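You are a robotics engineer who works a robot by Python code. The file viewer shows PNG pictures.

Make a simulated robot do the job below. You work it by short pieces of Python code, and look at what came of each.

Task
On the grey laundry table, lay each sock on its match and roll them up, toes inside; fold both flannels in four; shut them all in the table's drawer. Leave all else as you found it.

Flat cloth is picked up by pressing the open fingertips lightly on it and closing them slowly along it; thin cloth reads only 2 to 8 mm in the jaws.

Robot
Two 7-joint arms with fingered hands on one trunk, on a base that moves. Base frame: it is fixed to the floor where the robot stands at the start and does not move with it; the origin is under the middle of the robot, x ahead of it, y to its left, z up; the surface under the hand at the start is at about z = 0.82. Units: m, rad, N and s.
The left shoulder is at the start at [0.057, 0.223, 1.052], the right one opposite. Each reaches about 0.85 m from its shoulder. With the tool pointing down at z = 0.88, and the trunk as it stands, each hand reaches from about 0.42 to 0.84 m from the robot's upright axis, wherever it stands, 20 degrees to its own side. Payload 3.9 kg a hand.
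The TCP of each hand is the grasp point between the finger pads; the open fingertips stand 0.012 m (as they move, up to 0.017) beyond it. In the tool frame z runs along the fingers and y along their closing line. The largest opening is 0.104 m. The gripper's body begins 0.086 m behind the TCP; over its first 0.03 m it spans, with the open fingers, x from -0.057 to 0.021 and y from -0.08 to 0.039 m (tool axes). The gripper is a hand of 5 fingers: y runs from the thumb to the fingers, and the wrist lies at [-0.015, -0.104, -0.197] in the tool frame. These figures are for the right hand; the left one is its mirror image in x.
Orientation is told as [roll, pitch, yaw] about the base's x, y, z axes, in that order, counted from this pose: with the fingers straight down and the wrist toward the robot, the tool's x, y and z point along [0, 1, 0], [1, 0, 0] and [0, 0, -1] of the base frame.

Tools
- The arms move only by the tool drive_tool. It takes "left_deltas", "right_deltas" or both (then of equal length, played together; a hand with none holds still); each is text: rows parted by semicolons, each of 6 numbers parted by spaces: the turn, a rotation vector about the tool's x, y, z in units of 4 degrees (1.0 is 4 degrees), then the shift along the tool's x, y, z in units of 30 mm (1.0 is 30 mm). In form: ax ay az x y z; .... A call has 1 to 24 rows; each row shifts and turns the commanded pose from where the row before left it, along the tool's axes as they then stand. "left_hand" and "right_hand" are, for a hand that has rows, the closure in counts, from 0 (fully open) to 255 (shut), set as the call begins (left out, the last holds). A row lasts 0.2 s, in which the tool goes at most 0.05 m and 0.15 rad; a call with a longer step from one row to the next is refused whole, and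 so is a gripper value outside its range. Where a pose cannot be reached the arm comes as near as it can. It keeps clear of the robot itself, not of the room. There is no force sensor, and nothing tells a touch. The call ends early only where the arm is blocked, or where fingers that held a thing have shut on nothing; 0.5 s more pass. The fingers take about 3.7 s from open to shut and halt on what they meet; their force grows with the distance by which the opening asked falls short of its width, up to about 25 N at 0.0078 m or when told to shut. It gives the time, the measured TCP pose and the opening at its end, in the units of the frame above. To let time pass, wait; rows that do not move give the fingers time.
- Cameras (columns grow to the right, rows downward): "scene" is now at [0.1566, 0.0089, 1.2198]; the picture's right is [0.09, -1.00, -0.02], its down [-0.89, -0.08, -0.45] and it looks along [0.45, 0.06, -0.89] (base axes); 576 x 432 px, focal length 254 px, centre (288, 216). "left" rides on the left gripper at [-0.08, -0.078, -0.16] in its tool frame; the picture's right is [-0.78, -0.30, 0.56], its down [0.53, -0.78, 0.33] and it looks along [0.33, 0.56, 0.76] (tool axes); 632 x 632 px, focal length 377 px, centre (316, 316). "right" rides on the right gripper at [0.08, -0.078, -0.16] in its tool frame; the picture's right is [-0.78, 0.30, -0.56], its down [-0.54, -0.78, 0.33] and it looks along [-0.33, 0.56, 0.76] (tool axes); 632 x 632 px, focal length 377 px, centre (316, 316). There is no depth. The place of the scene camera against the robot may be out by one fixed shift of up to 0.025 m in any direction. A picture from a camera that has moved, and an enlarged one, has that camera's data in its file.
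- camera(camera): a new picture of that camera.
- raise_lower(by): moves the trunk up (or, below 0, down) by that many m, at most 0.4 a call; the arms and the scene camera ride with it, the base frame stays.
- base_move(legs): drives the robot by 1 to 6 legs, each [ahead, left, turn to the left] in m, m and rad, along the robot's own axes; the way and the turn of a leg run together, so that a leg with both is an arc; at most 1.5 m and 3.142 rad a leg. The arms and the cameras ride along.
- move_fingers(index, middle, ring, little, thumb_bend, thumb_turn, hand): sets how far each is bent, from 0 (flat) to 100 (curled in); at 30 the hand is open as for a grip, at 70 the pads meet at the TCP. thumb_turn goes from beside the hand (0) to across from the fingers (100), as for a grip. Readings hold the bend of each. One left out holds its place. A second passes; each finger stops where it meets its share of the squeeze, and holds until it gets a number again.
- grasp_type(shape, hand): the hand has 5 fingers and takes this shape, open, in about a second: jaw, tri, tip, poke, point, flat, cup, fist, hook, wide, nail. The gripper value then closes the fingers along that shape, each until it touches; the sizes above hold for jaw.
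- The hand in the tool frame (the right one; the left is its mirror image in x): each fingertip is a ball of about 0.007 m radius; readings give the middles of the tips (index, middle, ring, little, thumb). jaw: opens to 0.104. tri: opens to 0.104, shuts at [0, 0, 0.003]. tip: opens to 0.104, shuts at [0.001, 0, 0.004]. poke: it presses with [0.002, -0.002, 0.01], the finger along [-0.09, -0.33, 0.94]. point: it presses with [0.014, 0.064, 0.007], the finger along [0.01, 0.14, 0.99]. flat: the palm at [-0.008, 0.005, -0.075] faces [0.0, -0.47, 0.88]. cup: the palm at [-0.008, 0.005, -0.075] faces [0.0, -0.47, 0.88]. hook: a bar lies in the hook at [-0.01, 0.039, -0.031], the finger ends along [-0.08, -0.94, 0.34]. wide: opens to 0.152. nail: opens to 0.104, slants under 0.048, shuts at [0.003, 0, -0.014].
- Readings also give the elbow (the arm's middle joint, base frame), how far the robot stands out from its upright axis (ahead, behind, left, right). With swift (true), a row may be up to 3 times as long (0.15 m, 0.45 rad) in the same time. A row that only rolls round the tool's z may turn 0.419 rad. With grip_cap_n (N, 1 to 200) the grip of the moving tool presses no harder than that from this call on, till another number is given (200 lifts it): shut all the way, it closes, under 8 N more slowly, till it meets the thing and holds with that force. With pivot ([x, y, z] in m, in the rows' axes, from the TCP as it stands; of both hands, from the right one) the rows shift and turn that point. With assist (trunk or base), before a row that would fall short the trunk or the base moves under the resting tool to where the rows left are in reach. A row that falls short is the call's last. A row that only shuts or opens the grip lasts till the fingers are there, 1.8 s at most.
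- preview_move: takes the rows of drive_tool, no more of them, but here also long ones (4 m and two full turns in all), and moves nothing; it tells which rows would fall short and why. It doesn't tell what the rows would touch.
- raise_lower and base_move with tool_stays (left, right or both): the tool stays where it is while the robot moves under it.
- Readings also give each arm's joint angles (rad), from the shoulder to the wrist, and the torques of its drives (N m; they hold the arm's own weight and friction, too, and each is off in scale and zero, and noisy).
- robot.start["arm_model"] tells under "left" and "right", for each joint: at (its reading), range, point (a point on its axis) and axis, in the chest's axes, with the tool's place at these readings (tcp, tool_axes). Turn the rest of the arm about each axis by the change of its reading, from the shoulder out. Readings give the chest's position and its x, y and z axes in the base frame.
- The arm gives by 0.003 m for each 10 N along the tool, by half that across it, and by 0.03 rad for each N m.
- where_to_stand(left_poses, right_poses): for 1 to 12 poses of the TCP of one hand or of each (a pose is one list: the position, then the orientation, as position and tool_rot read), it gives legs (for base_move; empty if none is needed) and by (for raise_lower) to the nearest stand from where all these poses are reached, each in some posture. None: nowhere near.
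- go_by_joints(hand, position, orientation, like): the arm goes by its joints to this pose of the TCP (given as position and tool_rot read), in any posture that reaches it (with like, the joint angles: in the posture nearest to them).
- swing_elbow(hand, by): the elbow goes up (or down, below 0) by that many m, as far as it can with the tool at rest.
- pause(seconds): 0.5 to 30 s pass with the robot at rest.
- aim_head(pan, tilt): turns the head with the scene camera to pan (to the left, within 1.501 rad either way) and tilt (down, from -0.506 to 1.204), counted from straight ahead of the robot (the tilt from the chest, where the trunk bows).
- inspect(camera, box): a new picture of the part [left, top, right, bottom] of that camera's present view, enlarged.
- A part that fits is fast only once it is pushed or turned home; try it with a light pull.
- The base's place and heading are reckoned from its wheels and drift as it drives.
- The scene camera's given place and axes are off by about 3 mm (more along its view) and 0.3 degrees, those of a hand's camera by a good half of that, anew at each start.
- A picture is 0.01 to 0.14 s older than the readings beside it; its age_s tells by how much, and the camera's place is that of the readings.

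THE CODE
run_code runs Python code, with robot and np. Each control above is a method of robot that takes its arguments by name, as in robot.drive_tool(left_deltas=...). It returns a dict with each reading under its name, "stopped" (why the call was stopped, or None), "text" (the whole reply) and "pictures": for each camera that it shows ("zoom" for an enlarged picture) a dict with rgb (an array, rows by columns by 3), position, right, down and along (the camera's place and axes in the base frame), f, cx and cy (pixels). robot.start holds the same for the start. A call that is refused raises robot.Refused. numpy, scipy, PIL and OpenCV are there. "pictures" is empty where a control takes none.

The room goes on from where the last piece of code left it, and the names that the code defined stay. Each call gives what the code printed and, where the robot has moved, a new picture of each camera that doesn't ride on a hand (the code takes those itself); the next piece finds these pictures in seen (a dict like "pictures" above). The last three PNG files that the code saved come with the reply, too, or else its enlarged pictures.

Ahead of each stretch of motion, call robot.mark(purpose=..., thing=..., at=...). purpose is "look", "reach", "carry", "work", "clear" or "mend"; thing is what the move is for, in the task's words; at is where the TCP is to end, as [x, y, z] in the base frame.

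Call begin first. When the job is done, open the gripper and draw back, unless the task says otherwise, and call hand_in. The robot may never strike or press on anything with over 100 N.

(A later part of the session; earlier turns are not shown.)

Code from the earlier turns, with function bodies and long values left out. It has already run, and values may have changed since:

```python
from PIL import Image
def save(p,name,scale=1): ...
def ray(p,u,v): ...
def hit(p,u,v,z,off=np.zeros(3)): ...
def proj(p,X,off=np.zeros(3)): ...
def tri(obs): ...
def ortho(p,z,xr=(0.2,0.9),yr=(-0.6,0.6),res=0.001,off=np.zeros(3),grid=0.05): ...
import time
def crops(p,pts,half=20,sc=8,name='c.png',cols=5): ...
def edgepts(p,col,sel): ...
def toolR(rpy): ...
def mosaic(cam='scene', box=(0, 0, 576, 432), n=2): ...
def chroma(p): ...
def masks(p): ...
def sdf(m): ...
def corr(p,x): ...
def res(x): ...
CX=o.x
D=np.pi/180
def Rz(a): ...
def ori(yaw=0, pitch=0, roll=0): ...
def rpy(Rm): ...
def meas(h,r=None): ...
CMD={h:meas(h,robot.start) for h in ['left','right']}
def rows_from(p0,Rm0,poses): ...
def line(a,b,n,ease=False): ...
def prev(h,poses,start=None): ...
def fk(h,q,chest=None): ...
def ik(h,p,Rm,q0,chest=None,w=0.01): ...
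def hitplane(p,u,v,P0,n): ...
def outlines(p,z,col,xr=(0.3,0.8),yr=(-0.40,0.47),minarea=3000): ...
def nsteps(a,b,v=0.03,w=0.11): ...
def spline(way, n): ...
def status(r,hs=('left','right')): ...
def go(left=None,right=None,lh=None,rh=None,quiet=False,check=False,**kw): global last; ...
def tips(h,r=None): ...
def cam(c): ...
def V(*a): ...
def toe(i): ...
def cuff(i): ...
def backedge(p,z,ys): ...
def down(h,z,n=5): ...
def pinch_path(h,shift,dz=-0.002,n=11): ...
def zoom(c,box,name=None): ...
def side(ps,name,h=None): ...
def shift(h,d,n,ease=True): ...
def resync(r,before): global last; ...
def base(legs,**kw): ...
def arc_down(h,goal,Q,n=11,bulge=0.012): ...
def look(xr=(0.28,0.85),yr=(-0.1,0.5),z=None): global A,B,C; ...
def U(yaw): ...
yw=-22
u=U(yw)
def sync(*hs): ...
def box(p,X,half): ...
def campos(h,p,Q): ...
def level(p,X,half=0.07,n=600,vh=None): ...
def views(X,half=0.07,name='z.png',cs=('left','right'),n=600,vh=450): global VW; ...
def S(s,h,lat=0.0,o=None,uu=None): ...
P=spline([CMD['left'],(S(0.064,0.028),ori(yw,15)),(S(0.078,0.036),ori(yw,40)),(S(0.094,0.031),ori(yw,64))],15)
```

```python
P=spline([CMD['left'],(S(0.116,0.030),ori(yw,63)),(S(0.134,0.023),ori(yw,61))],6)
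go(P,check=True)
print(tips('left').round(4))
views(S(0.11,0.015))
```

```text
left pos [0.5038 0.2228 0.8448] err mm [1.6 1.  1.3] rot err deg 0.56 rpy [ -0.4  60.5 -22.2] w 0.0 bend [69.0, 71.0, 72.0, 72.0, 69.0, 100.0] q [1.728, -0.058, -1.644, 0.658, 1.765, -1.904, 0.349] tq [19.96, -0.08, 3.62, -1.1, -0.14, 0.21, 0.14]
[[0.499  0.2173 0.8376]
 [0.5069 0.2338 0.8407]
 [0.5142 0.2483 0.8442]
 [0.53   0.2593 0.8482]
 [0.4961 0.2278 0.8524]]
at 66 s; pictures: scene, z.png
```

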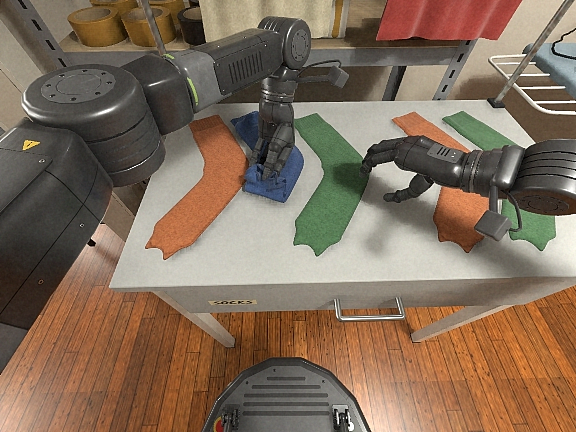

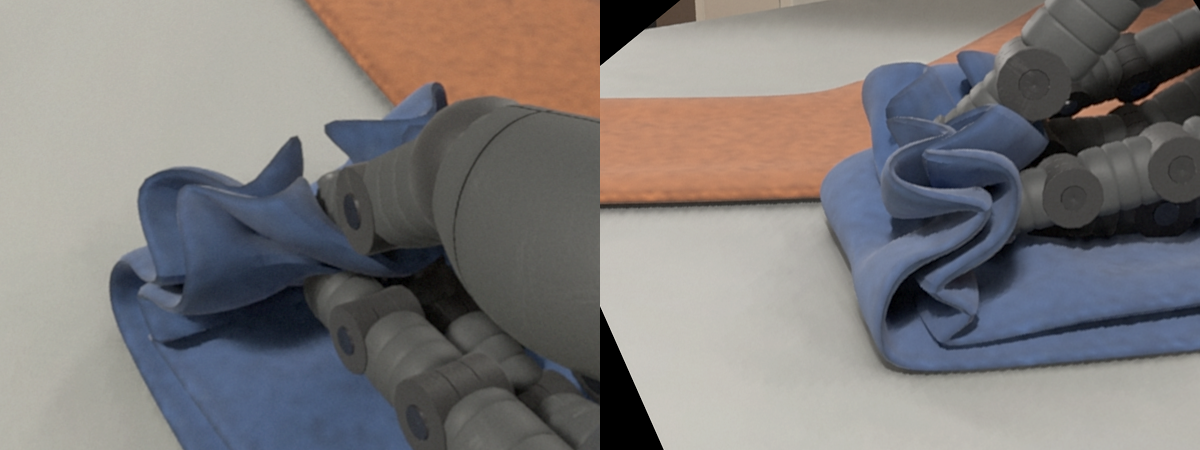

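```python
def from_tip(F,Q,w,thumb=False):
    return F-Q@V(0,(-1 if thumb else 1)*(w/2+0.007),0.0035)
def counts(w): return int(round(255*(1-w/0.104)))
n=14; P=[]; W=0.068
F0=CMD['left'][0]+CMD['left'][1]@V(0,0.007,0.0035)
for i in range(1,n+1):
    t=i/n; w=min(W,max(0,0.028*(0.2*i-0.2)))
    pt=61+(5-61)*max(0,(i-2)/(n-2)); Q=ori(yw,pt)
    F=F0+(S(0.172,0.022)-F0)*min(1,max(0,(i-1)/(n-3)))
    P.append((from_tip(F,Q,w),Q))
go(P,lh=counts(W),check=True)
print(tips('left').round(4))
views(S(0.125,0.015))
Image.fromarray(ortho(corr(mosaic(),CX),0.825,xr=(0.35,0.82),yr=(0.0,0.48))).save('o.png')
```

```text
time_s: 72.0
left_position: [0.5061, 0.2218, 0.8686]
left_tool_rot: [0.024, 1.018, -0.36]
left_width: 0.0633
left_shape: jaw
left_bend: [45.0, 43.0, 48.0, 48.0, 47.0, 100.0]
left_fingertips: [[-0.0055, 0.0386, 0.0028], [0.0113, 0.0406, 0.0049], [0.0264, 0.0379, 0.0006], [0.042, 0.0379, -0.012], [-0.0002, -0.0371, 0.0023]]
left_joint angles: [1.773, -0.037, -1.623, 0.709, 1.759, -1.915, 0.384]
left_joint torques: [15.91, -0.26, 2.06, -1.77, -0.56, 0.56, 0.07]
left_elbow: [0.378, 0.383, 1.063]
right_position: [0.4699, 0.0201, 0.8614]
right_tool_rot: [0.004, -0.473, 0.866]
right_width: 0.0473
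right_shape: jaw
right_bend: [52.0, 52.0, 52.0, 52.0, 52.0, 100.0]
right_fingertips: [[0.0062, 0.031, 0.0037], [-0.011, 0.0311, 0.0037], [-0.0273, 0.0309, -0.0003], [-0.0441, 0.0327, -0.0128], [-0.0003, -0.0325, 0.0026]]
right_joint angles: [2.307, 1.194, -2.464, 2.171, -2.039, 0.054, -2.693]
right_joint torques: [13.68, -4.54, 4.6, -0.57, 0.01, -0.88, 0.14]
right_elbow: [0.173, -0.331, 1.111]
left joints allow a turn about the tool's z of: [0.698, -0.698]
trunk travel left (down, up): [-0.177, 0.214]
robot x, y, heading: [-0.0011, 0.1929, 0.004]
stands out: [0.68, 0.42, 0.28, 0.6]
chest position: [0.0138, 0.1894, 1.0582]
chest axes: [[0.9862, 0.0021, -0.1654], [-0.0018, 1.0, 0.002], [0.1654, -0.0016, 0.9862]]
head pan, tilt: [-0.002, 0.798]
stopped in row 1 (left hand): the arm was blocked; the commanded pose is now the measured one
left pos [0.5061 0.2218 0.8686] err mm [ 6.2 -1.  19. ] rot err deg 53.34 rpy [  1.4  58.3 -20.6] w 0.0633 bend [45.0, 43.0, 48.0, 48.0, 47.0, 100.0] q [1.773, -0.037, -1.623, 0.709, 1.759, -1.915, 0.384] tq [15.91, -0.26, 2.06, -1.77, -0.56, 0.56, 0.07]
STOPPED stopped in row 1 (left hand): the arm was blocked; the commanded pose is now the measured one
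Traceback (most recent call last):
  File "code39", line 12, in <module>
    go(P,lh=counts(W),check=True)
    ~~^^^^^^^^^^^^^^^^^^^^^^^^^^^
  File "code12", line 38, in go
    raise RuntimeError('stopped')
RuntimeError: stopped
at 72 s; pictures: scene
```

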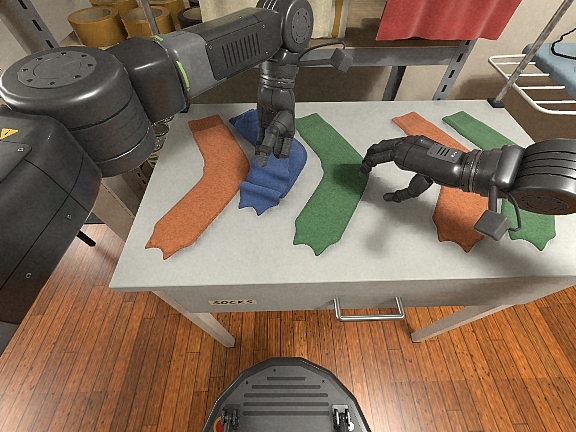

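```python
print(tips('left').round(4))
views(S(0.10,0.015),half=0.09)
Image.fromarray(ortho(corr(mosaic(),CX),0.825,xr=(0.35,0.82),yr=(0.0,0.48),res=0.0007)).save('o.png')
```

```text
[[0.5208 0.2105 0.8342]
 [0.5264 0.2264 0.8316]
 [0.5341 0.2395 0.8364]
 [0.5498 0.2499 0.8432]
 [0.486  0.2292 0.899 ]]
at 72 s; pictures: z.png, o.png
```

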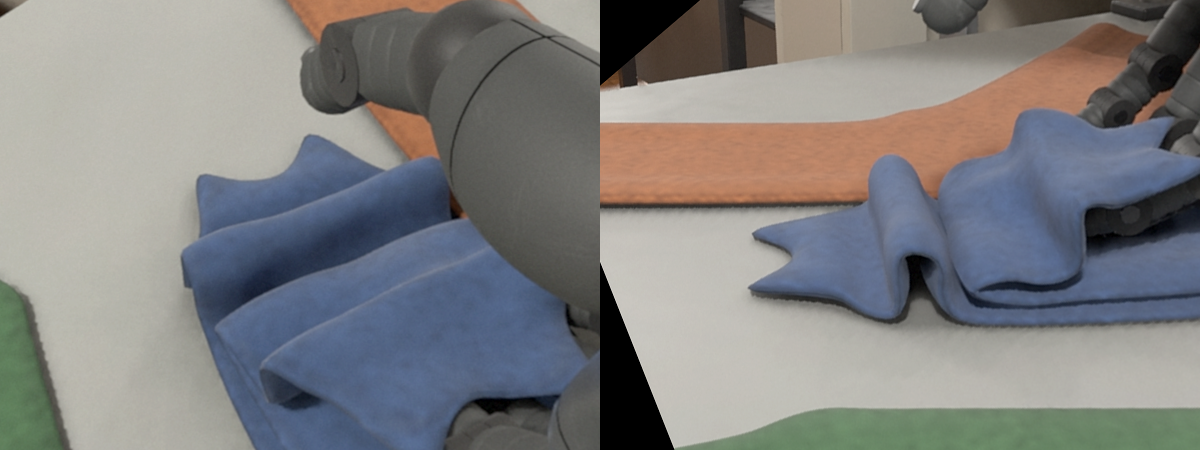

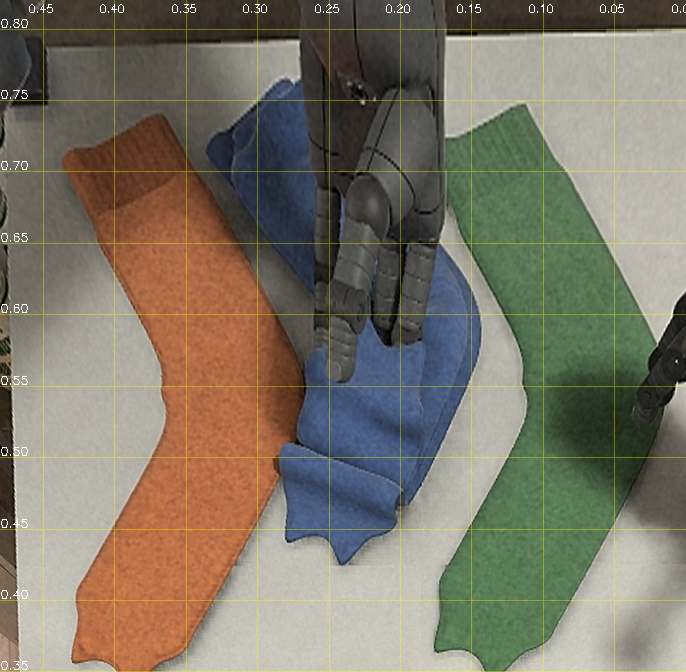

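```python
open('sim2d.py','w').write('''
import numpy as np, mujoco, cv2
D=np.pi/180
class Sim:
    def __init__(s,Lb=0.0085,mt=0.5,mc=0.9,mf=1.2,N=42,seg=0.01,r=0.0012,fl=0.0,flat=False,layers=2):
        s.N=N;s.seg=seg;s.r=r;s.layers=layers
        m=0.02/42*seg/0.01; w=m*9.81/seg; k=w*Lb**3/seg
        x='<mujoco><option timestep="0.001" cone="elliptic" impratio="10" integrator="implicitfast" iterations="30" tolerance="1e-7"/><size memory="50M"/><default><geom solref="0.003 1" solimp="0.97 0.995 0.0005" condim="3"/></default><worldbody>'
        x+=f'<geom type="plane" size="2 2 1" priority="1" friction="{mt}" contype="4" conaffinity="3"/>'
        for L in range(layers):
            x+=f'<body pos="{0.004*L} 0 {r+2*r*L}"><joint type="slide" axis="1 0 0" damping="0.002"/><joint type="slide" axis="0 0 1" damping="0.002"/><joint axis="0 1 0" armature="2e-8"/><geom type="capsule" fromto="0 0 0 {seg} 0 0" size="{r}" mass="{m}" friction="{mc}" contype="1" conaffinity="3"/>'
            for i in range(N-1):
                x+=f'<body pos="{seg} 0 0"><joint axis="0 1 0" stiffness="{k}" damping="{k*0.04}" frictionloss="{fl*k}" armature="2e-8"/><geom type="capsule" fromto="0 0 0 {seg} 0 0" size="{r}" mass="{m}" friction="{mc}" contype="1" conaffinity="3"/>'
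            x+='</body>'*N
        def cap(a,b,rr): return f'<geom type="capsule" fromto="{a[0]} 0 {a[1]} {b[0]} 0 {b[1]}" size="{rr}" mass="0.02" priority="2" friction="{mf}" contype="2" conaffinity="5"/>'
        x+='<body name="hand" gravcomp="1"><inertial pos="0 0 0" mass="0.3" diaginertia="0.002 0.002 0.002"/><joint name="hx" type="slide" axis="1 0 0" damping="80"/><joint name="hz" type="slide" axis="0 0 1" damping="80"/><joint name="hp" axis="0 1 0" damping="0.5"/>'
        x+='<body gravcomp="1"><joint name="f" type="slide" axis="1 0 0" damping="20"/>'+cap((0.007,-0.004),(0.013,0.011),0.007)+cap((0.013,0.011),(0.024,0.037),0.0075)+cap((0.024,0.037),(0.026,0.08),0.009)+'</body>'
        x+='<body gravcomp="1"><joint name="t" type="slide" axis="-1 0 0" damping="20"/>'+cap((-0.007,-0.003),(-0.018,0.009),0.007)+cap((-0.019,0.010),(-0.028,0.045),0.009)+'</body></body>'
        x+='<body name="pal" gravcomp="1"><inertial pos="0 0 0" mass="0.3" diaginertia="0.002 0.002 0.002"/><joint name="px" type="slide" axis="1 0 0" damping="80"/><joint name="pz" type="slide" axis="0 0 1" damping="80"/><joint name="pp" axis="0 1 0" damping="0.5"/>'+cap((0,0.007),(-0.13,0.007),0.007)+'</body>'
        x+='</worldbody><equality><joint joint1="f" joint2="t" solref="0.003 1"/></equality><actuator>'
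        for j,kp in [('hx',4000),('hz',3000),('hp',30),('px',4000),('pz',3000),('pp',30)]: x+=f'<position joint="{j}" kp="{kp}"/>'
        x+='<position joint="f" kp="3000" forcerange="-12 12"/></actuator></mujoco>'
        s.m=mujoco.MjModel.from_xml_string(x); s.d=mujoco.MjData(s.m)
        s.c=np.array([0,0.2,0,0,0.4,0,0.03])
        for j,v in zip(['hx','hz','hp','px','pz','pp','f'],s.c): s.d.joint(j).qpos[0]=v
        s.d.joint('t').qpos[0]=0.03; s.d.ctrl[:]=s.c; s.frames=[]; mujoco.mj_forward(s.m,s.d)
    def put(s,**k):
        for j,v in k.items():
            i=['hx','hz','hp','px','pz','pp','f'].index(j); s.c[i]=v; s.d.joint(j).qpos[0]=v; s.d.joint(j).qvel[0]=0
            if j=='f': s.d.joint('t').qpos[0]=v
    def run(s,c1,T):
        n=int(T/0.001); c0=s.c.copy()
        for i in range(n):
            s.d.ctrl[:]=c0+(c1-c0)*(i+1)/n; mujoco.mj_step(s.m,s.d)
        s.c=c1
    def go(s,x=None,z=None,p=None,w=None,T=0.4):
        c=s.c.copy()
        if x is not None:c[0]=x
        if z is not None:c[1]=z
        if p is not None:c[2]=p*D
        if w is not None:c[6]=w/2
        s.run(c,T)
    def pal(s,x=None,z=None,p=None,T=0.4):
        c=s.c.copy()
        if x is not None:c[3]=x
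        if z is not None:c[4]=z
        if p is not None:c[5]=p*D
        s.run(c,T)
    def width(s): return s.d.joint('f').qpos[0]+s.d.joint('t').qpos[0]
    def pts(s,L):
        P=s.d.xpos[1+L*s.N:1+(L+1)*s.N][:,[0,2]]; e=P[-1]+s.d.xmat[(L+1)*s.N].reshape(3,3)[[0,2],0]*s.seg
        return np.vstack([P,e])
    def turns(s):
        out=[]
        for L in range(s.layers):
            d=np.diff(s.pts(L),axis=0); a=np.unwrap(np.arctan2(d[:,1],d[:,0])); out.append(int((a[-1]-a.min())/D))
        return out
    def lump(s):
        P=np.vstack([s.pts(L) for L in range(s.layers)]); H=P[P[:,1]>0.0075]
        if len(H)==0: return P[:,0].min(),P[:,0].min(),0.005
        return P[:,0].min()-s.r,H[:,0].max()+s.r,P[:,1].max()+s.r
    def snap(s,txt=''):
        W,H,sc=200,130,1500.; x0=s.lump()[0]-0.035
        im=np.full((H,W,3),255,np.uint8); f=lambda p:(int((p[0]-x0)*sc*16),int((H-8-p[1]*sc)*16))
        cv2.line(im,(0,H-8),(W,H-8),(0,0,0),1)
        for g in range(s.m.ngeom):
            if s.m.geom_contype[g]==2:
                c=s.d.geom_xpos[g];a=s.d.geom_xmat[g].reshape(3,3)[:,2]*s.m.geom_size[g,1]
                cv2.line(im,f((c-a)[[0,2]]),f((c+a)[[0,2]]),(170,170,170),int(2*s.m.geom_size[g,0]*sc),cv2.LINE_AA,4)
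        for L,col in zip(range(s.layers),[(0,0,220),(220,0,0)]):
            P=s.pts(L); cv2.polylines(im,[np.array([f(p) for p in P],np.int32)],False,col,2,cv2.LINE_AA,4); cv2.circle(im,f(P[0]),48,(0,170,0),-1,cv2.LINE_AA,4)
        cv2.putText(im,f'{txt} {s.turns()} x{x0+0.035:.3f} e{s.pts(0)[-1,0]:.2f}',(2,11),0,0.33,(0,0,0),1); cv2.rectangle(im,(0,0),(W-1,H-1),(200,200,200),1)
        s.frames.append(im)
def sheet(frames,name,cols=7):
    from PIL import Image
    fr=list(frames)
    while len(fr)%cols: fr.append(np.full_like(fr[0],255))
    Image.fromarray(np.vstack([np.hstack(fr[i:i+cols]) for i in range(0,len(fr),cols)])).save(name)
''')
import importlib,sys
sys.path.insert(0,'.'); import sim2d; importlib.reload(sim2d)
from sim2d import Sim,sheet
t0=time.time()
s=Sim(); s.put(hx=0.03,hz=0.02,hp=-3.2*D,f=0.031); s.go(z=0.0122,T=0.2); s.snap()
s.go(x=0.058,w=-0.004,T=0.8); s.snap('gath')
s.go(0.064,0.028,15);s.go(0.078,0.036,40);s.go(0.094,0.031,64); s.snap()
s.go(0.134,0.023,61); s.snap()
s.go(0.132,0.045,58,0.06,T=0.8); s.snap();s.go(T=0.4); s.snap()
sheet(s.frames,'sim.png'); print(time.time()-t0)
```

```text
22.296666860580444
at 72 s; pictures: sim.png
```

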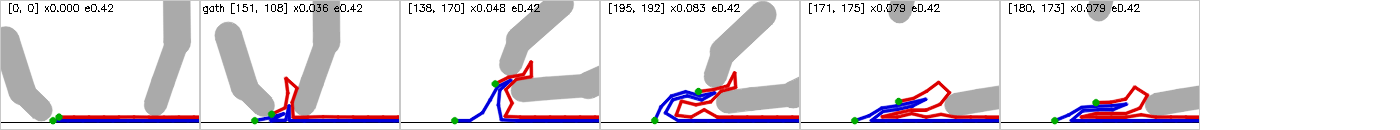

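```python
open('exp1.py','w').write('''
import sys,numpy as np,pickle,mujoco
from sim2d import *
def init(s,path):
    # path(L): heading angle of each segment (toe first); lays the chain so that the tail is flat
    for L in range(s.layers):
        a=path(L); d=np.c_[np.cos(a),np.sin(a)]*s.seg; P=np.vstack([[0,0],np.cumsum(d,0)])
        P[:,1]+=s.r+2*s.r*L-P[-1,1]; P[:,0]+=s.N*s.seg+0.003*L-P[-1,0]
        o=L*(s.N+2); s.d.qpos[o]=P[0,0]-0.004*L; s.d.qpos[o+1]=P[0,1]-(s.r+2*s.r*L); s.d.qpos[o+2]=-a[0]; s.d.qpos[o+3:o+s.N+2]=-np.diff(a)
    mujoco.mj_forward(s.m,s.d)
def fold(s,flap=0.035,R=0.011):
    def path(L):
        x=(np.arange(s.N)+0.5)*s.seg; RR=R-0.003*L; f=flap+0.003*L
        return np.clip((x-f)/RR,0,np.pi)-np.pi
    init(s,path); s.go(T=0.4)
def tcp_from_finger(F,p,w):
    y=np.array([np.cos(p*D),-np.sin(p*D)]); z=np.array([-np.sin(p*D),-np.cos(p*D)])
    return np.array(F)-y*(w/2+0.007)-z*0.004
def chuck(s,p0=-15,p1=62,snap=True,adv=0.55):
    a,b,h=s.lump(); b=min(b,a+0.07); w=b-a+0.012; c=(a+b)/2
    z=max(0.0085+0.003+(w/2+0.007)*np.sin(-p0*D),0.0135+0.004-(w/2+0.007)*np.sin(-p0*D),0.017)
    s.put(hx=c-0.003,hz=z+0.06,hp=p0*D,f=w/2); s.go(z=z,T=0.25)
    s.go(w=0.002,T=0.6)
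    if snap:s.snap('grip')
    g=s.width(); a,b,h=s.lump()
    zf=0.015+(g/2+0.007)*np.sin(p1*D)+0.002
    s.go(c+0.012,max(z,zf)+0.006,(p0+p1)/2,T=0.35); s.go(c+0.012+adv*h,zf,p1,T=0.35)
    if snap:s.snap('turn')
    y=np.array([np.cos(p1*D),-np.sin(p1*D)]); zz=np.array([-np.sin(p1*D),-np.cos(p1*D)])
    F=s.c[:2]+y*(g/2+0.007)+zz*0.004; s.c[6]=g/2
    t=tcp_from_finger(F,p1,g+0.02); s.go(t[0],t[1],w=g+0.02,T=0.25)
    s.go(t[0]+0.04,t[1]+0.008,T=0.4); s.go(z=0.1,T=0.15); s.go(T=0.15); s.snap('free')
def stroke(s,sq=0.75,L=0.2,tilt=0):
    a,b,h=s.lump(); z=h*sq
    s.put(px=(a+b)/2+0.012,pz=h+0.01,pp=0); s.pal(z=z,T=0.2); s.snap('press')
    x0=s.c[3]
    for k in range(1,5):
        s.pal(x0+L*k/4,np.sqrt(z*z+sq*sq*4/np.pi*0.0048*L*k/8),T=0.35)
        if k%2==0:s.snap('str')
    s.pal(z=s.c[4]+0.05,T=0.2); s.pal(T=0.2); s.snap('free'); s.put(pz=0.4)
if __name__=='__main__':
    mt=float(sys.argv[1]); s=Sim(mt=mt,N=34); fold(s); s.snap('mt%.1f'%mt)
    for i in range(3): chuck(s)
    stroke(s)
    pickle.dump(s.frames,open(f'e1_{mt}.pk','wb'))
''')
import subprocess,pickle
def runs(cmds,timeout=280):
    ps=[subprocess.Popen([sys.executable]+c.split(),stderr=subprocess.PIPE,stdout=subprocess.PIPE) for c in cmds]
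    for p in ps:
        o,e=p.communicate(timeout=timeout); print(o.decode()[-1500:],e.decode()[-800:])
t0=time.time(); runs(['exp1.py 0.3','exp1.py 0.6'])
sheet(sum([pickle.load(open(f'e1_{m}.pk','rb')) for m in (0.3,0.6)],[]),'sim.png'); print(time.time()-t0)
```

```text
27.3045175075531
at 72 s; pictures: sim.png
```

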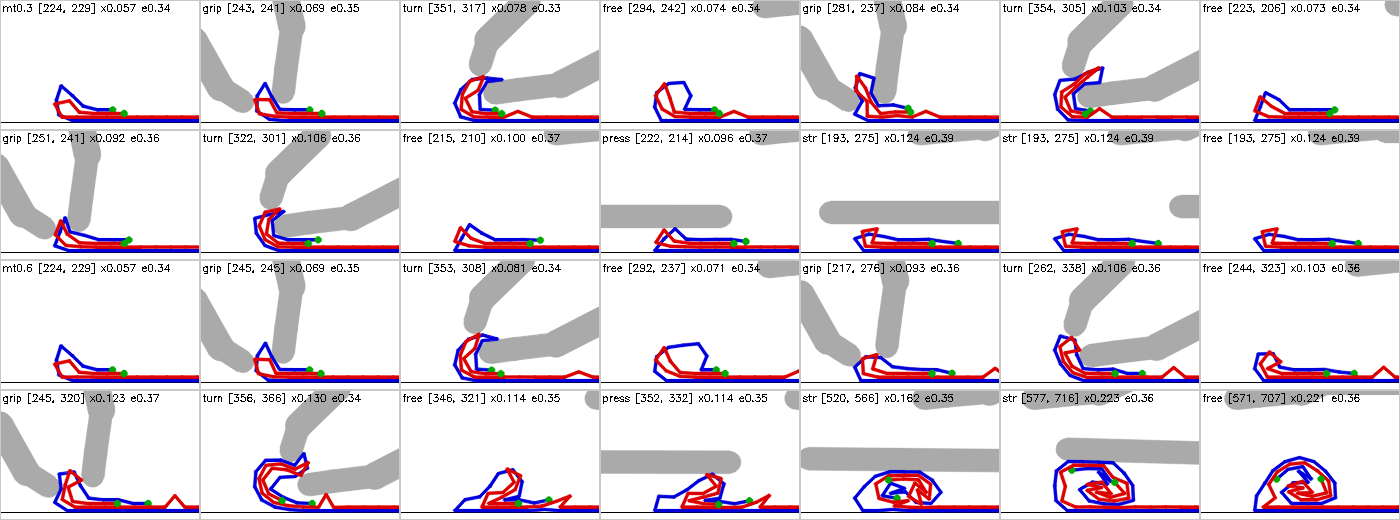

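```python
open('exp2.py','w').write('''
from exp1 import *
def release(s,p1,gap=0.012,fw=0.035):
    g=max(s.width(),0); y=np.array([np.cos(p1*D),-np.sin(p1*D)]); zz=np.array([-np.sin(p1*D),-np.cos(p1*D)])
    F=s.c[:2]+y*(g/2+0.007)+zz*0.004; s.c[6]=g/2
    t=tcp_from_finger(F,p1,g+gap); s.go(t[0],t[1],w=g+gap,T=0.25)
    s.go(t[0]+fw,t[1]+0.003,T=0.4); s.go(z=0.1,T=0.15); s.go(T=0.15); s.snap('free')
def flip1(s,w=0.05,fw=0.075):
    s.put(hx=0.008+0.007+w/2,hz=0.02,hp=0,f=w/2); s.go(z=0.0135,T=0.15)
    x=0.015+w; s.go(x=x,w=-0.004,T=0.6); s.snap('gath')
    s.go(x+0.008,0.03,15,T=.2);s.go(x+0.03,0.04,40,T=.2);s.go(x+fw*0.75,0.033,60,T=.2);s.go(x+fw,0.024,60,T=.2); s.snap('f1')
    release(s,60)
def flip2(s,w=0.04,up=0.05,fw=0.065,p0=-8,p1=60):
    a,b,h=s.lump(); x=a+w/2-0.003
    s.put(hx=x,hz=0.08,hp=p0*D,f=w/2); s.go(z=0.0115+(w/2+0.007)*np.sin(-p0*D),T=0.25)
    s.go(x=x+w*0.3,w=-0.004,T=0.6); s.snap('grip'); x=s.c[0]; g=max(s.width(),0)
    s.go(x+0.005,up*0.8,15,T=.25);s.go(x+fw*0.4,up+0.005,40,T=.25); s.snap('up'); s.go(x+fw*0.8,up*0.8,p1,T=.2);s.go(x+fw,0.023+g/2,p1,T=.2); s.snap('f2')
    release(s,p1)
def stroke(s,sq=0.75,L=0.2,al=0):
    a,b,h=s.lump(); z=h*sq; ta=np.tan(al*D)
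    s.put(px=(a+b)/2+0.012,pz=h+0.01,pp=al*D); s.pal(z=z-0.012*ta,T=0.2); s.snap('press')
    x0=s.c[3]
    for k in range(1,5):
        s.pal(x0+L*k/4,np.sqrt(z*z+sq*sq*4/np.pi*0.0048*L*k/8)-(0.012+L*k/8)*ta,T=0.35)
        if k%2==0:s.snap('str')
    s.pal(z=s.c[4]+0.05,T=0.2); s.pal(T=0.2); s.snap('free'); s.put(pz=0.4)
if __name__=='__main__':
    mt=float(sys.argv[1]); s=Sim(mt=mt,N=36,fl=0.15)
    flip1(s); flip2(s); stroke(s,0.7,0.16,6); stroke(s,0.8,0.16,6)
    pickle.dump(s.frames[:10]+s.frames[11:],open(f'e1_{mt}.pk','wb'))
''')
t0=time.time(); runs(['exp2.py 0.3','exp2.py 0.6'])
sheet(sum([pickle.load(open(f'e1_{m}.pk','rb')) for m in (0.3,0.6)],[]),'sim.png'); print(time.time()-t0)
```

```text
18.46837615966797
at 72 s; pictures: sim.png
```

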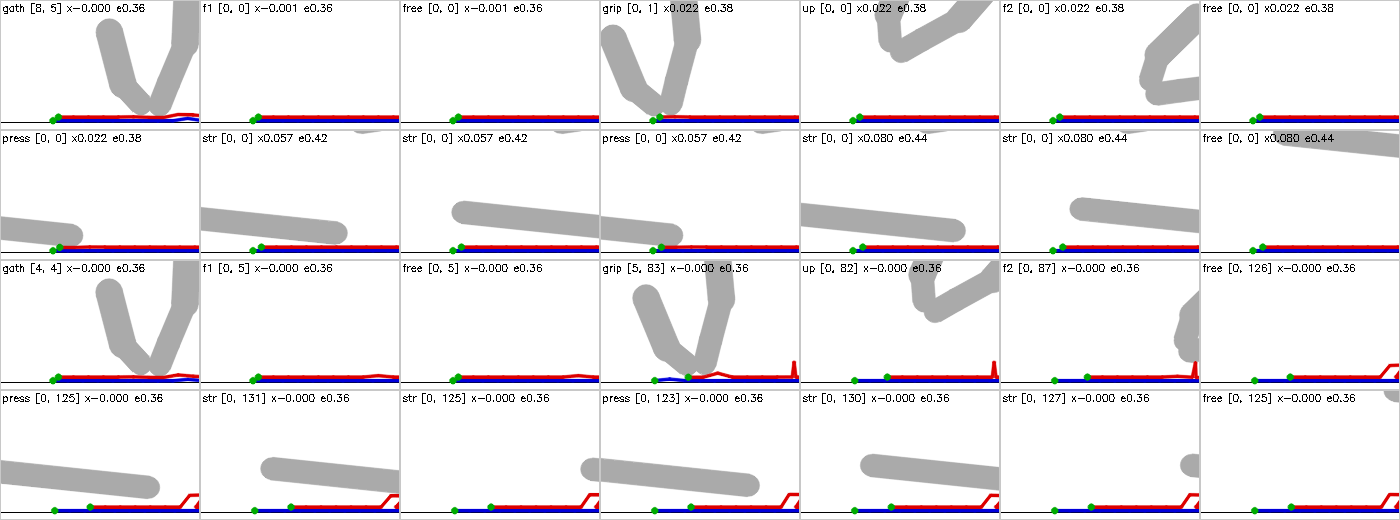

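```python
open('exp3.py','w').write('''
from exp2 import *
def zfold(s,rev=0.02,flap=0.04,R=0.011):
    def path(L):
        x=(np.arange(s.N)+0.5)*s.seg; RR=R-0.003*L; r1=0.004+0.003*L
        return -np.clip((x-rev)/r1,0,np.pi)+np.clip((x-rev-np.pi*0.006-flap)/RR,0,np.pi)
    init(s,path); s.go(T=0.4)
if __name__=='__main__':
    mt=float(sys.argv[1]); fr=[]
    for z in (0,1):
        s=Sim(mt=mt,N=38,fl=0.15)
        zfold(s,flap=0.025) if z else fold(s,0.03)
        s.snap('mt%.1f'%mt); flip2(s); stroke(s,0.7,0.16,6); stroke(s,0.8,0.16,6); fr+=s.frames+[s.frames[-1]*0+255]
    pickle.dump(fr,open(f'e1_{mt}.pk','wb'))
''')
t0=time.time(); runs(['exp3.py 0.3','exp3.py 0.6'])
sheet(sum([pickle.load(open(f'e1_{m}.pk','rb')) for m in (0.3,0.6)],[]),'sim.png'); print(time.time()-t0)
```

```text
48.15165400505066
at 72 s; pictures: sim.png
```

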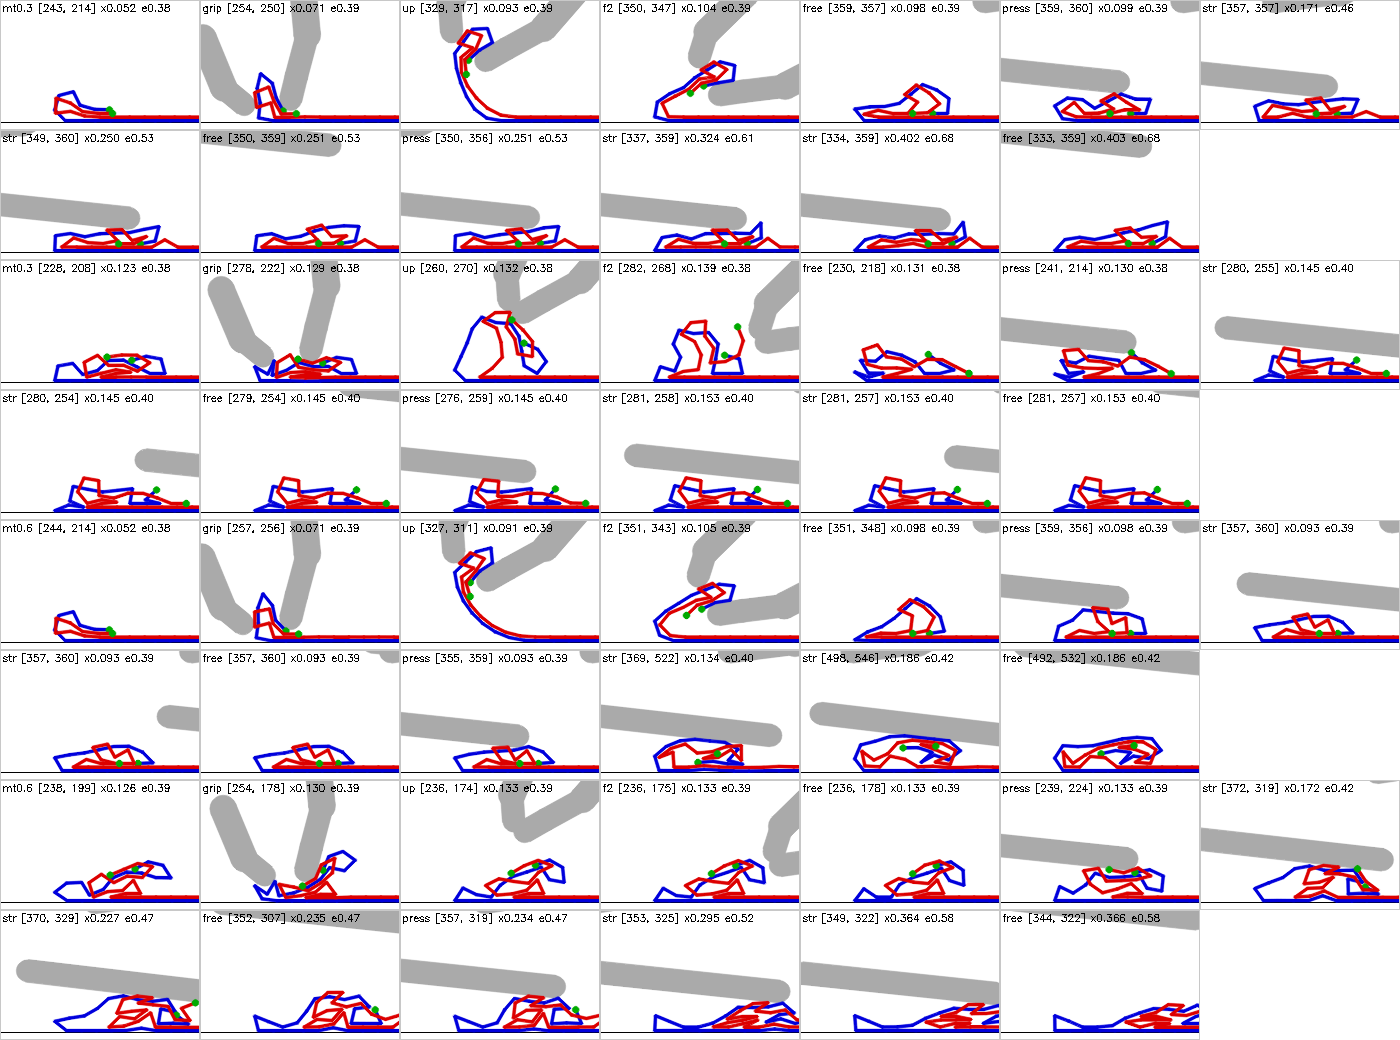

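```python
open('exp4.py','w').write('''
from exp2 import *
def front(s):
    # front of the bundle: farthest point of the lower sock's wound part
    P=s.pts(0); d=np.diff(P,axis=0); i=np.where(d[:,0]<0)[0].max(); return P[:i+1,0].max()+s.r
def flipk(s,p0=-10,p1=60,frac=1.0,up=0.02,fw=0.045,sn=True):
    a,b,h=s.lump(); b=front(s); w=(b-a)*frac+0.004; x=a+w/2-0.004
    s.put(hx=x,hz=0.09,hp=p0*D,f=w/2); z=0.0115+(w/2+0.007)*np.sin(-p0*D); s.go(z=z,T=0.25)
    s.go(x=x+w*0.2,z=0.016,w=-0.004,T=0.6); s.snap('grip'); x=s.c[0]; g=max(s.width(),0)
    zf=0.022+g/2; zu=zf+up
    s.go(x+0.005,zu*0.85,15,T=.25);s.go(x+fw*0.45,zu,42,T=.25); s.go(x+fw*0.85,(zu+zf)/2,p1,T=.2);s.go(x+fw,zf,p1,T=.2); s.snap('f g%.3f'%g)
    release(s,p1)
if __name__=='__main__':
    mt=float(sys.argv[1]); fr=[]
    for kw in eval(sys.argv[2]):
        s=Sim(mt=mt,N=42,fl=0.15); fold(s,0.03)
        for k in range(5):
            flipk(s,**kw)
        fr+=s.frames[1:]
    pickle.dump(fr,open(f'e1_{mt}.pk','wb'))
''')
t0=time.time(); runs(['exp4.py 0.35 [dict(),dict(up=0.012,fw=0.035,p1=68)]','exp4.py 0.55 [dict(frac=0.75),dict(frac=1.1,p0=-15,up=0.02,fw=0.055)]'])
sheet(sum([pickle.load(open(f'e1_{m}.pk','rb')) for m in (0.35,0.55)],[]),'sim.png'); print(time.time()-t0)
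```

```text
137.88972520828247
at 72 s; pictures: sim.png
```

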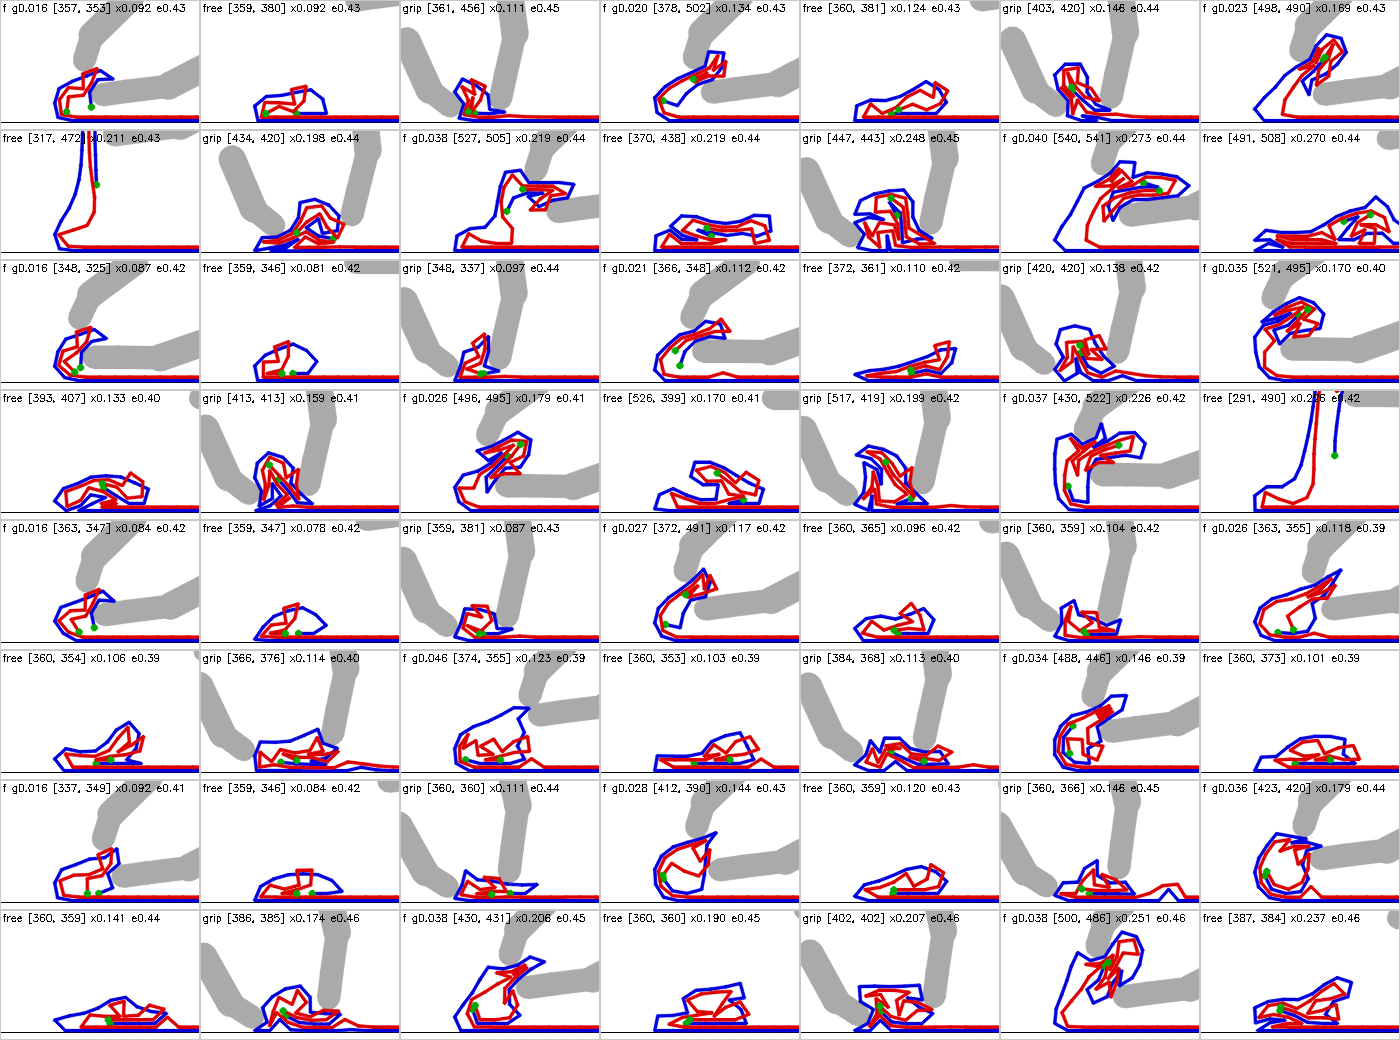

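```python
open('exp5.py','w').write('''
from exp4 import *
import copy
def wstroke(s,al=15,dep=0.006,L=None,sn=True,lead=0.012,tipmin=0.007):
    a,b,h=s.lump(); ta=np.tan(al*D); P=np.vstack([s.pts(0),s.pts(1)]); P=P[P[:,0]<front(s)+0.005]
    i=np.argmax(P[:,1]+ta*P[:,0]); cx,cz=P[i]; cz+=s.r
    x0=cx+lead; z0=cz-lead*ta-dep
    s.put(px=x0,pz=z0+0.02,pp=al*D); s.pal(z=z0,T=0.2)
    gr=0.0048/np.pi/0.03*1.6
    L=L or min(0.2,2*(z0-tipmin)/(ta-gr))
    s.pal(x0+L/2,z0-L/4*(ta-gr),T=L/2/0.12); s.snap('L%.2f'%L)
    s.pal(x0+L,z0-L/2*(ta-gr),T=L/2/0.12)
    s.pal(z=s.c[4]+0.05,T=0.2); s.put(pz=0.4); s.pal(T=0.15); s.snap('free')
if __name__=='__main__':
    mt=float(sys.argv[1]); fr=[]
    s=Sim(mt=mt,N=50,seg=0.008,fl=0.15); fold(s,0.03); flipk(s,up=0.012,fw=0.035,p1=65); s.put(hz=0.3)
    st=(s.d.qpos.copy(),s.c.copy()); f0=s.frames[-1]
    for kw in eval(sys.argv[2]):
        s.d.qpos[:]=st[0]; s.d.qvel[:]=0; s.c=st[1].copy(); s.frames=[f0]; mujoco.mj_forward(s.m,s.d)
        for k in range(3): wstroke(s,**kw)
        fr+=s.frames
    pickle.dump(fr,open(f'e1_{mt}.pk','wb'))
''')
t0=time.time(); K='[dict(al=10,dep=0.005),dict(al=17,dep=0.005),dict(al=25,dep=0.005)]'; runs(['exp5.py 0.3 '+K,'exp5.py 0.45 '+K])
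sheet(sum([pickle.load(open(f'e1_{m}.pk','rb')) for m in (0.3,0.45)],[]),'sim.png'); print(time.time()-t0)
```

```text
101.30899286270142
at 72 s; pictures: sim.png
```

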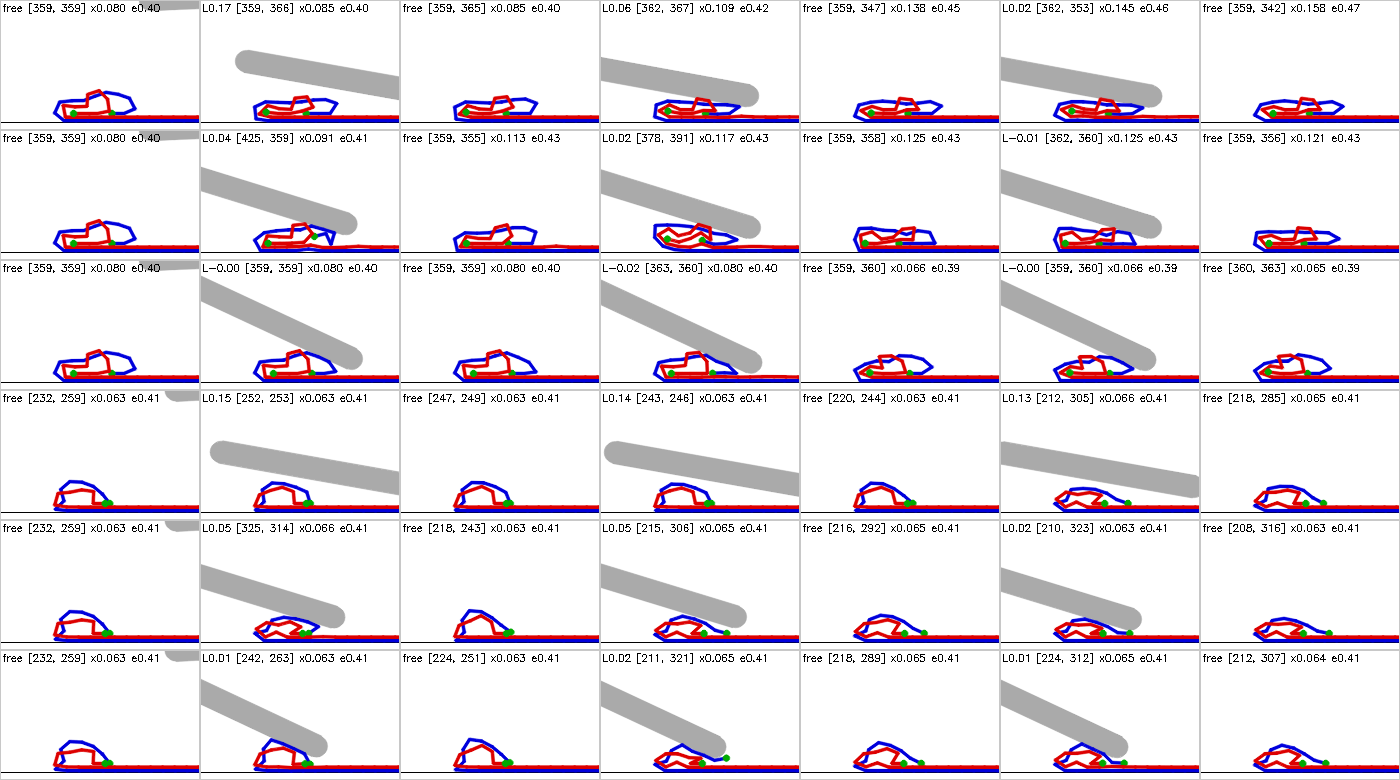

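```python
src=open('sim2d.py').read()
src=src.replace('''x+=f'<geom type="plane" size="2 2 1" priority="1" friction="{mt}" contype="4" conaffinity="3"/>\'''','''x+=f'<geom type="capsule" fromto="{xe+0.05} 0 -0.05 2 0 -0.05" size="0.05" contype="0" conaffinity="0"/><geom type="box" pos="{xe+0.5} 0 -0.05" size="0.5 0.1 0.05" priority="1" friction="{mt}" contype="4" conaffinity="3"/>';s.xe=xe''').replace('layers=2):','layers=2,xe=-0.3):')
src=src.replace('W,H,sc=200,130,1500.; x0=s.lump()[0]-0.035','W,H,sc=200,150,1300.; x0=s.xe-0.07 if s.xe>-0.2 else s.lump()[0]-0.035').replace('H-8-p','H-40-p').replace('cv2.line(im,(0,H-8),(W,H-8),(0,0,0),1)','cv2.rectangle(im,(int((s.xe-x0)*sc),H-40),(W,H),(0,0,0),1)')
open('sim2d.py','w').write(src)
open('exp6.py','w').write('''
from exp4 import *
def eflip(s,p0=-45,p1=62,depth=0.022,wn=0.045,ov=0.012,up=0.012):
    xe=s.xe; a,b,h=s.lump(); b=front(s)
    y=np.array([np.cos(p0*D),-np.sin(p0*D)]); zz=np.array([-np.sin(p0*D),-np.cos(p0*D)])
    Tp=np.array([xe-0.010,-0.012]); w=h/np.sin(-p0*D)+0.022
    c=Tp+y*(w/2+0.007)-zz*0.003
    s.put(hx=c[0]-0.05,hz=c[1]+0.012,hp=p0*D,f=w/2); s.go(c[0]-0.015,c[1]+0.001,T=0.15); s.go(c[0],c[1],T=0.15); s.snap('in')
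    t=0.0048*(np.mean(s.turns())/180+1)
    Tp=np.array([xe-0.0075,-0.004]); c=Tp+y*(t/2+0.007)-zz*0.003
    s.go(c[0],c[1],w=t-0.006,T=0.5); s.go(w=-0.004,T=0.1); g=max(s.width(),0); s.snap('grip %.3f'%g)
    zf=0.022+g/2; xf=xe-ov+wn-0.005
    s.go(xe-ov-0.014,0.018+g/4,p0+30,T=.3); s.go(xe-ov-0.004,zf+up,15,T=.3); s.snap('up'); s.go((xe-ov+xf)/2,zf+up,42,T=.25); s.go(xf,zf,p1,T=.3); s.snap('f')
    release(s,p1,gap=0.015); s.put(hz=0.3)
if __name__=='__main__':
    mt=float(sys.argv[1]); fr=[]
    for kw in eval(sys.argv[2]):
        s=Sim(mt=mt,N=52,seg=0.008,fl=0.15,xe=0.066); fold(s,0.03)
        for k in range(4):
            eflip(s,**dict(kw,wn=kw.get('wn',0.04)+0.004*k))
        fr+=s.frames
    pickle.dump(fr,open(f'e1_{mt}.pk','wb'))
''')
t0=time.time(); runs(['exp6.py 0.35 [dict()]','exp6.py 0.45 [dict(p0=-60,ov=0.018)]'])
sheet(sum([pickle.load(open(f'e1_{m}.pk','rb')) for m in (0.35,0.45)],[]),'sim.png',cols=5); print(time.time()-t0)
```

```text
129.26122784614563
at 72 s; pictures: sim.png
```

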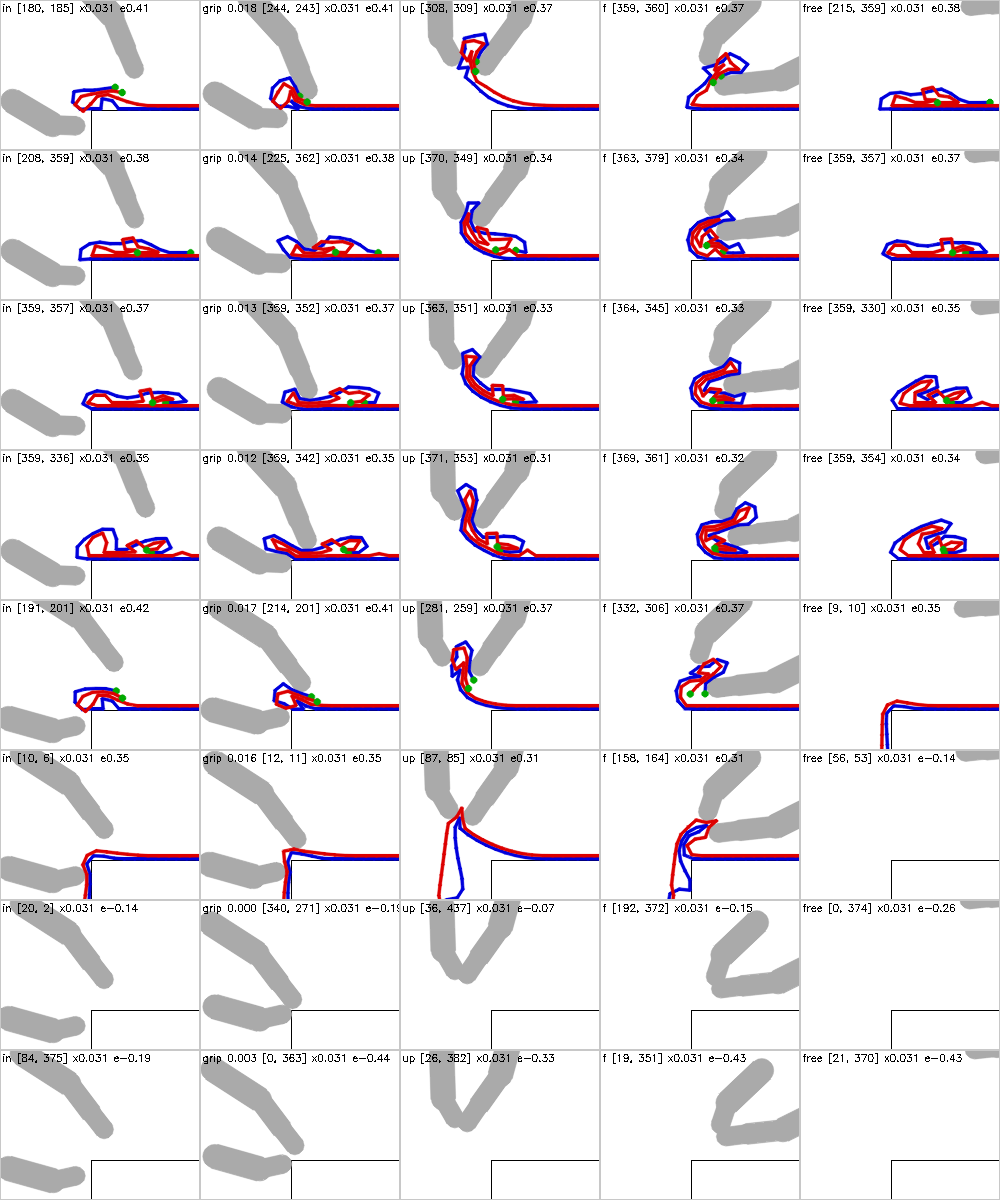

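```python
src=open('sim2d.py').read().replace('W,H,sc=200,150,1300.','W,H,sc=175,125,1200.').replace('H-40-p','H-8-p').replace(',H-40),(W,H)',',H-8),(W,H)')
open('sim2d.py','w').write(src)
open('exp7.py','w').write('''
from exp4 import *
def tflip(s,p0=-25,p1=50,reach=0.032,press=0.001,extra=0.0,lay=0.85):
    a,b,h=s.lump(); b=front(s); W=b-a; nl=np.mean(s.turns())/180+1; t=0.0048*round(nl-0.2)
    Tp=np.array([a-0.009,0.0075]); Fp=np.array([a+min(reach,W*0.8),t+0.007-press])
    d=Fp-Tp; w=np.linalg.norm(d)-0.014; pp=-np.degrees(np.arctan2(d[1],d[0]))
    zz=lambda p:np.array([-np.sin(p*D),-np.cos(p*D)]); yy=lambda p:np.array([np.cos(p*D),-np.sin(p*D)])
    c=(Tp+Fp)/2-zz(pp)*0.0035
    s.put(hx=c[0]-0.01,hz=c[1]+0.05,hp=pp*D,f=w/2); s.go(c[0]-0.003,c[1]+0.01,T=0.15); s.go(c[0],c[1],T=0.1)
    g0=t*0.9; c=Fp-yy(pp)*(g0/2+0.007)-zz(pp)*0.0035
    s.go(c[0],c[1],w=g0-0.004,T=0.5); s.go(w=-0.004,T=0.12); g=max(s.width(),0); s.snap('g%.3f'%g)
    R=max(front(s)-Fp[0],0.0)+0.012+g/2+extra; hx=front(s)+0.002
    if R<0.035: R=0.035
    zf=0.016+t*0.5+g/2
    s.go(c[0]+0.003,0.012+R*0.6,pp+25,T=.25); s.go(hx-R*0.35,0.012+R,15,T=.25); s.go(hx+R*0.2,0.012+R,30,T=.2); s.snap('up')
    s.go(hx+R*lay*0.75,0.5*(0.012+R+zf),42,T=.25); s.go(hx+R*lay,zf,p1,T=.2); s.snap('f')
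    release(s,p1,gap=0.018,fw=0.025); s.put(hz=0.3)
if __name__=='__main__':
    mt=float(sys.argv[1]); fr=[]
    for kw in eval(sys.argv[2]):
        s=Sim(mt=mt,N=52,seg=0.008,fl=0.15); fold(s,0.03)
        for k in range(4):
            tflip(s,**kw)
        fr+=s.frames
    pickle.dump(fr,open(f'e1_{mt}.pk','wb'))
''')
t0=time.time(); runs(['exp7.py 0.35 [dict(),dict(reach=0.045,extra=0.008)]','exp7.py 0.45 [dict(extra=0.01,lay=0.7),dict(reach=0.04,press=0.003,lay=1.0,p1=60)]'],timeout=400)
sheet(sum([pickle.load(open(f'e1_{m}.pk','rb')) for m in (0.35,0.45)],[]),'sim.png',cols=8); print(time.time()-t0)
```

```text
240.91844058036804
at 72 s; pictures: sim.png
```

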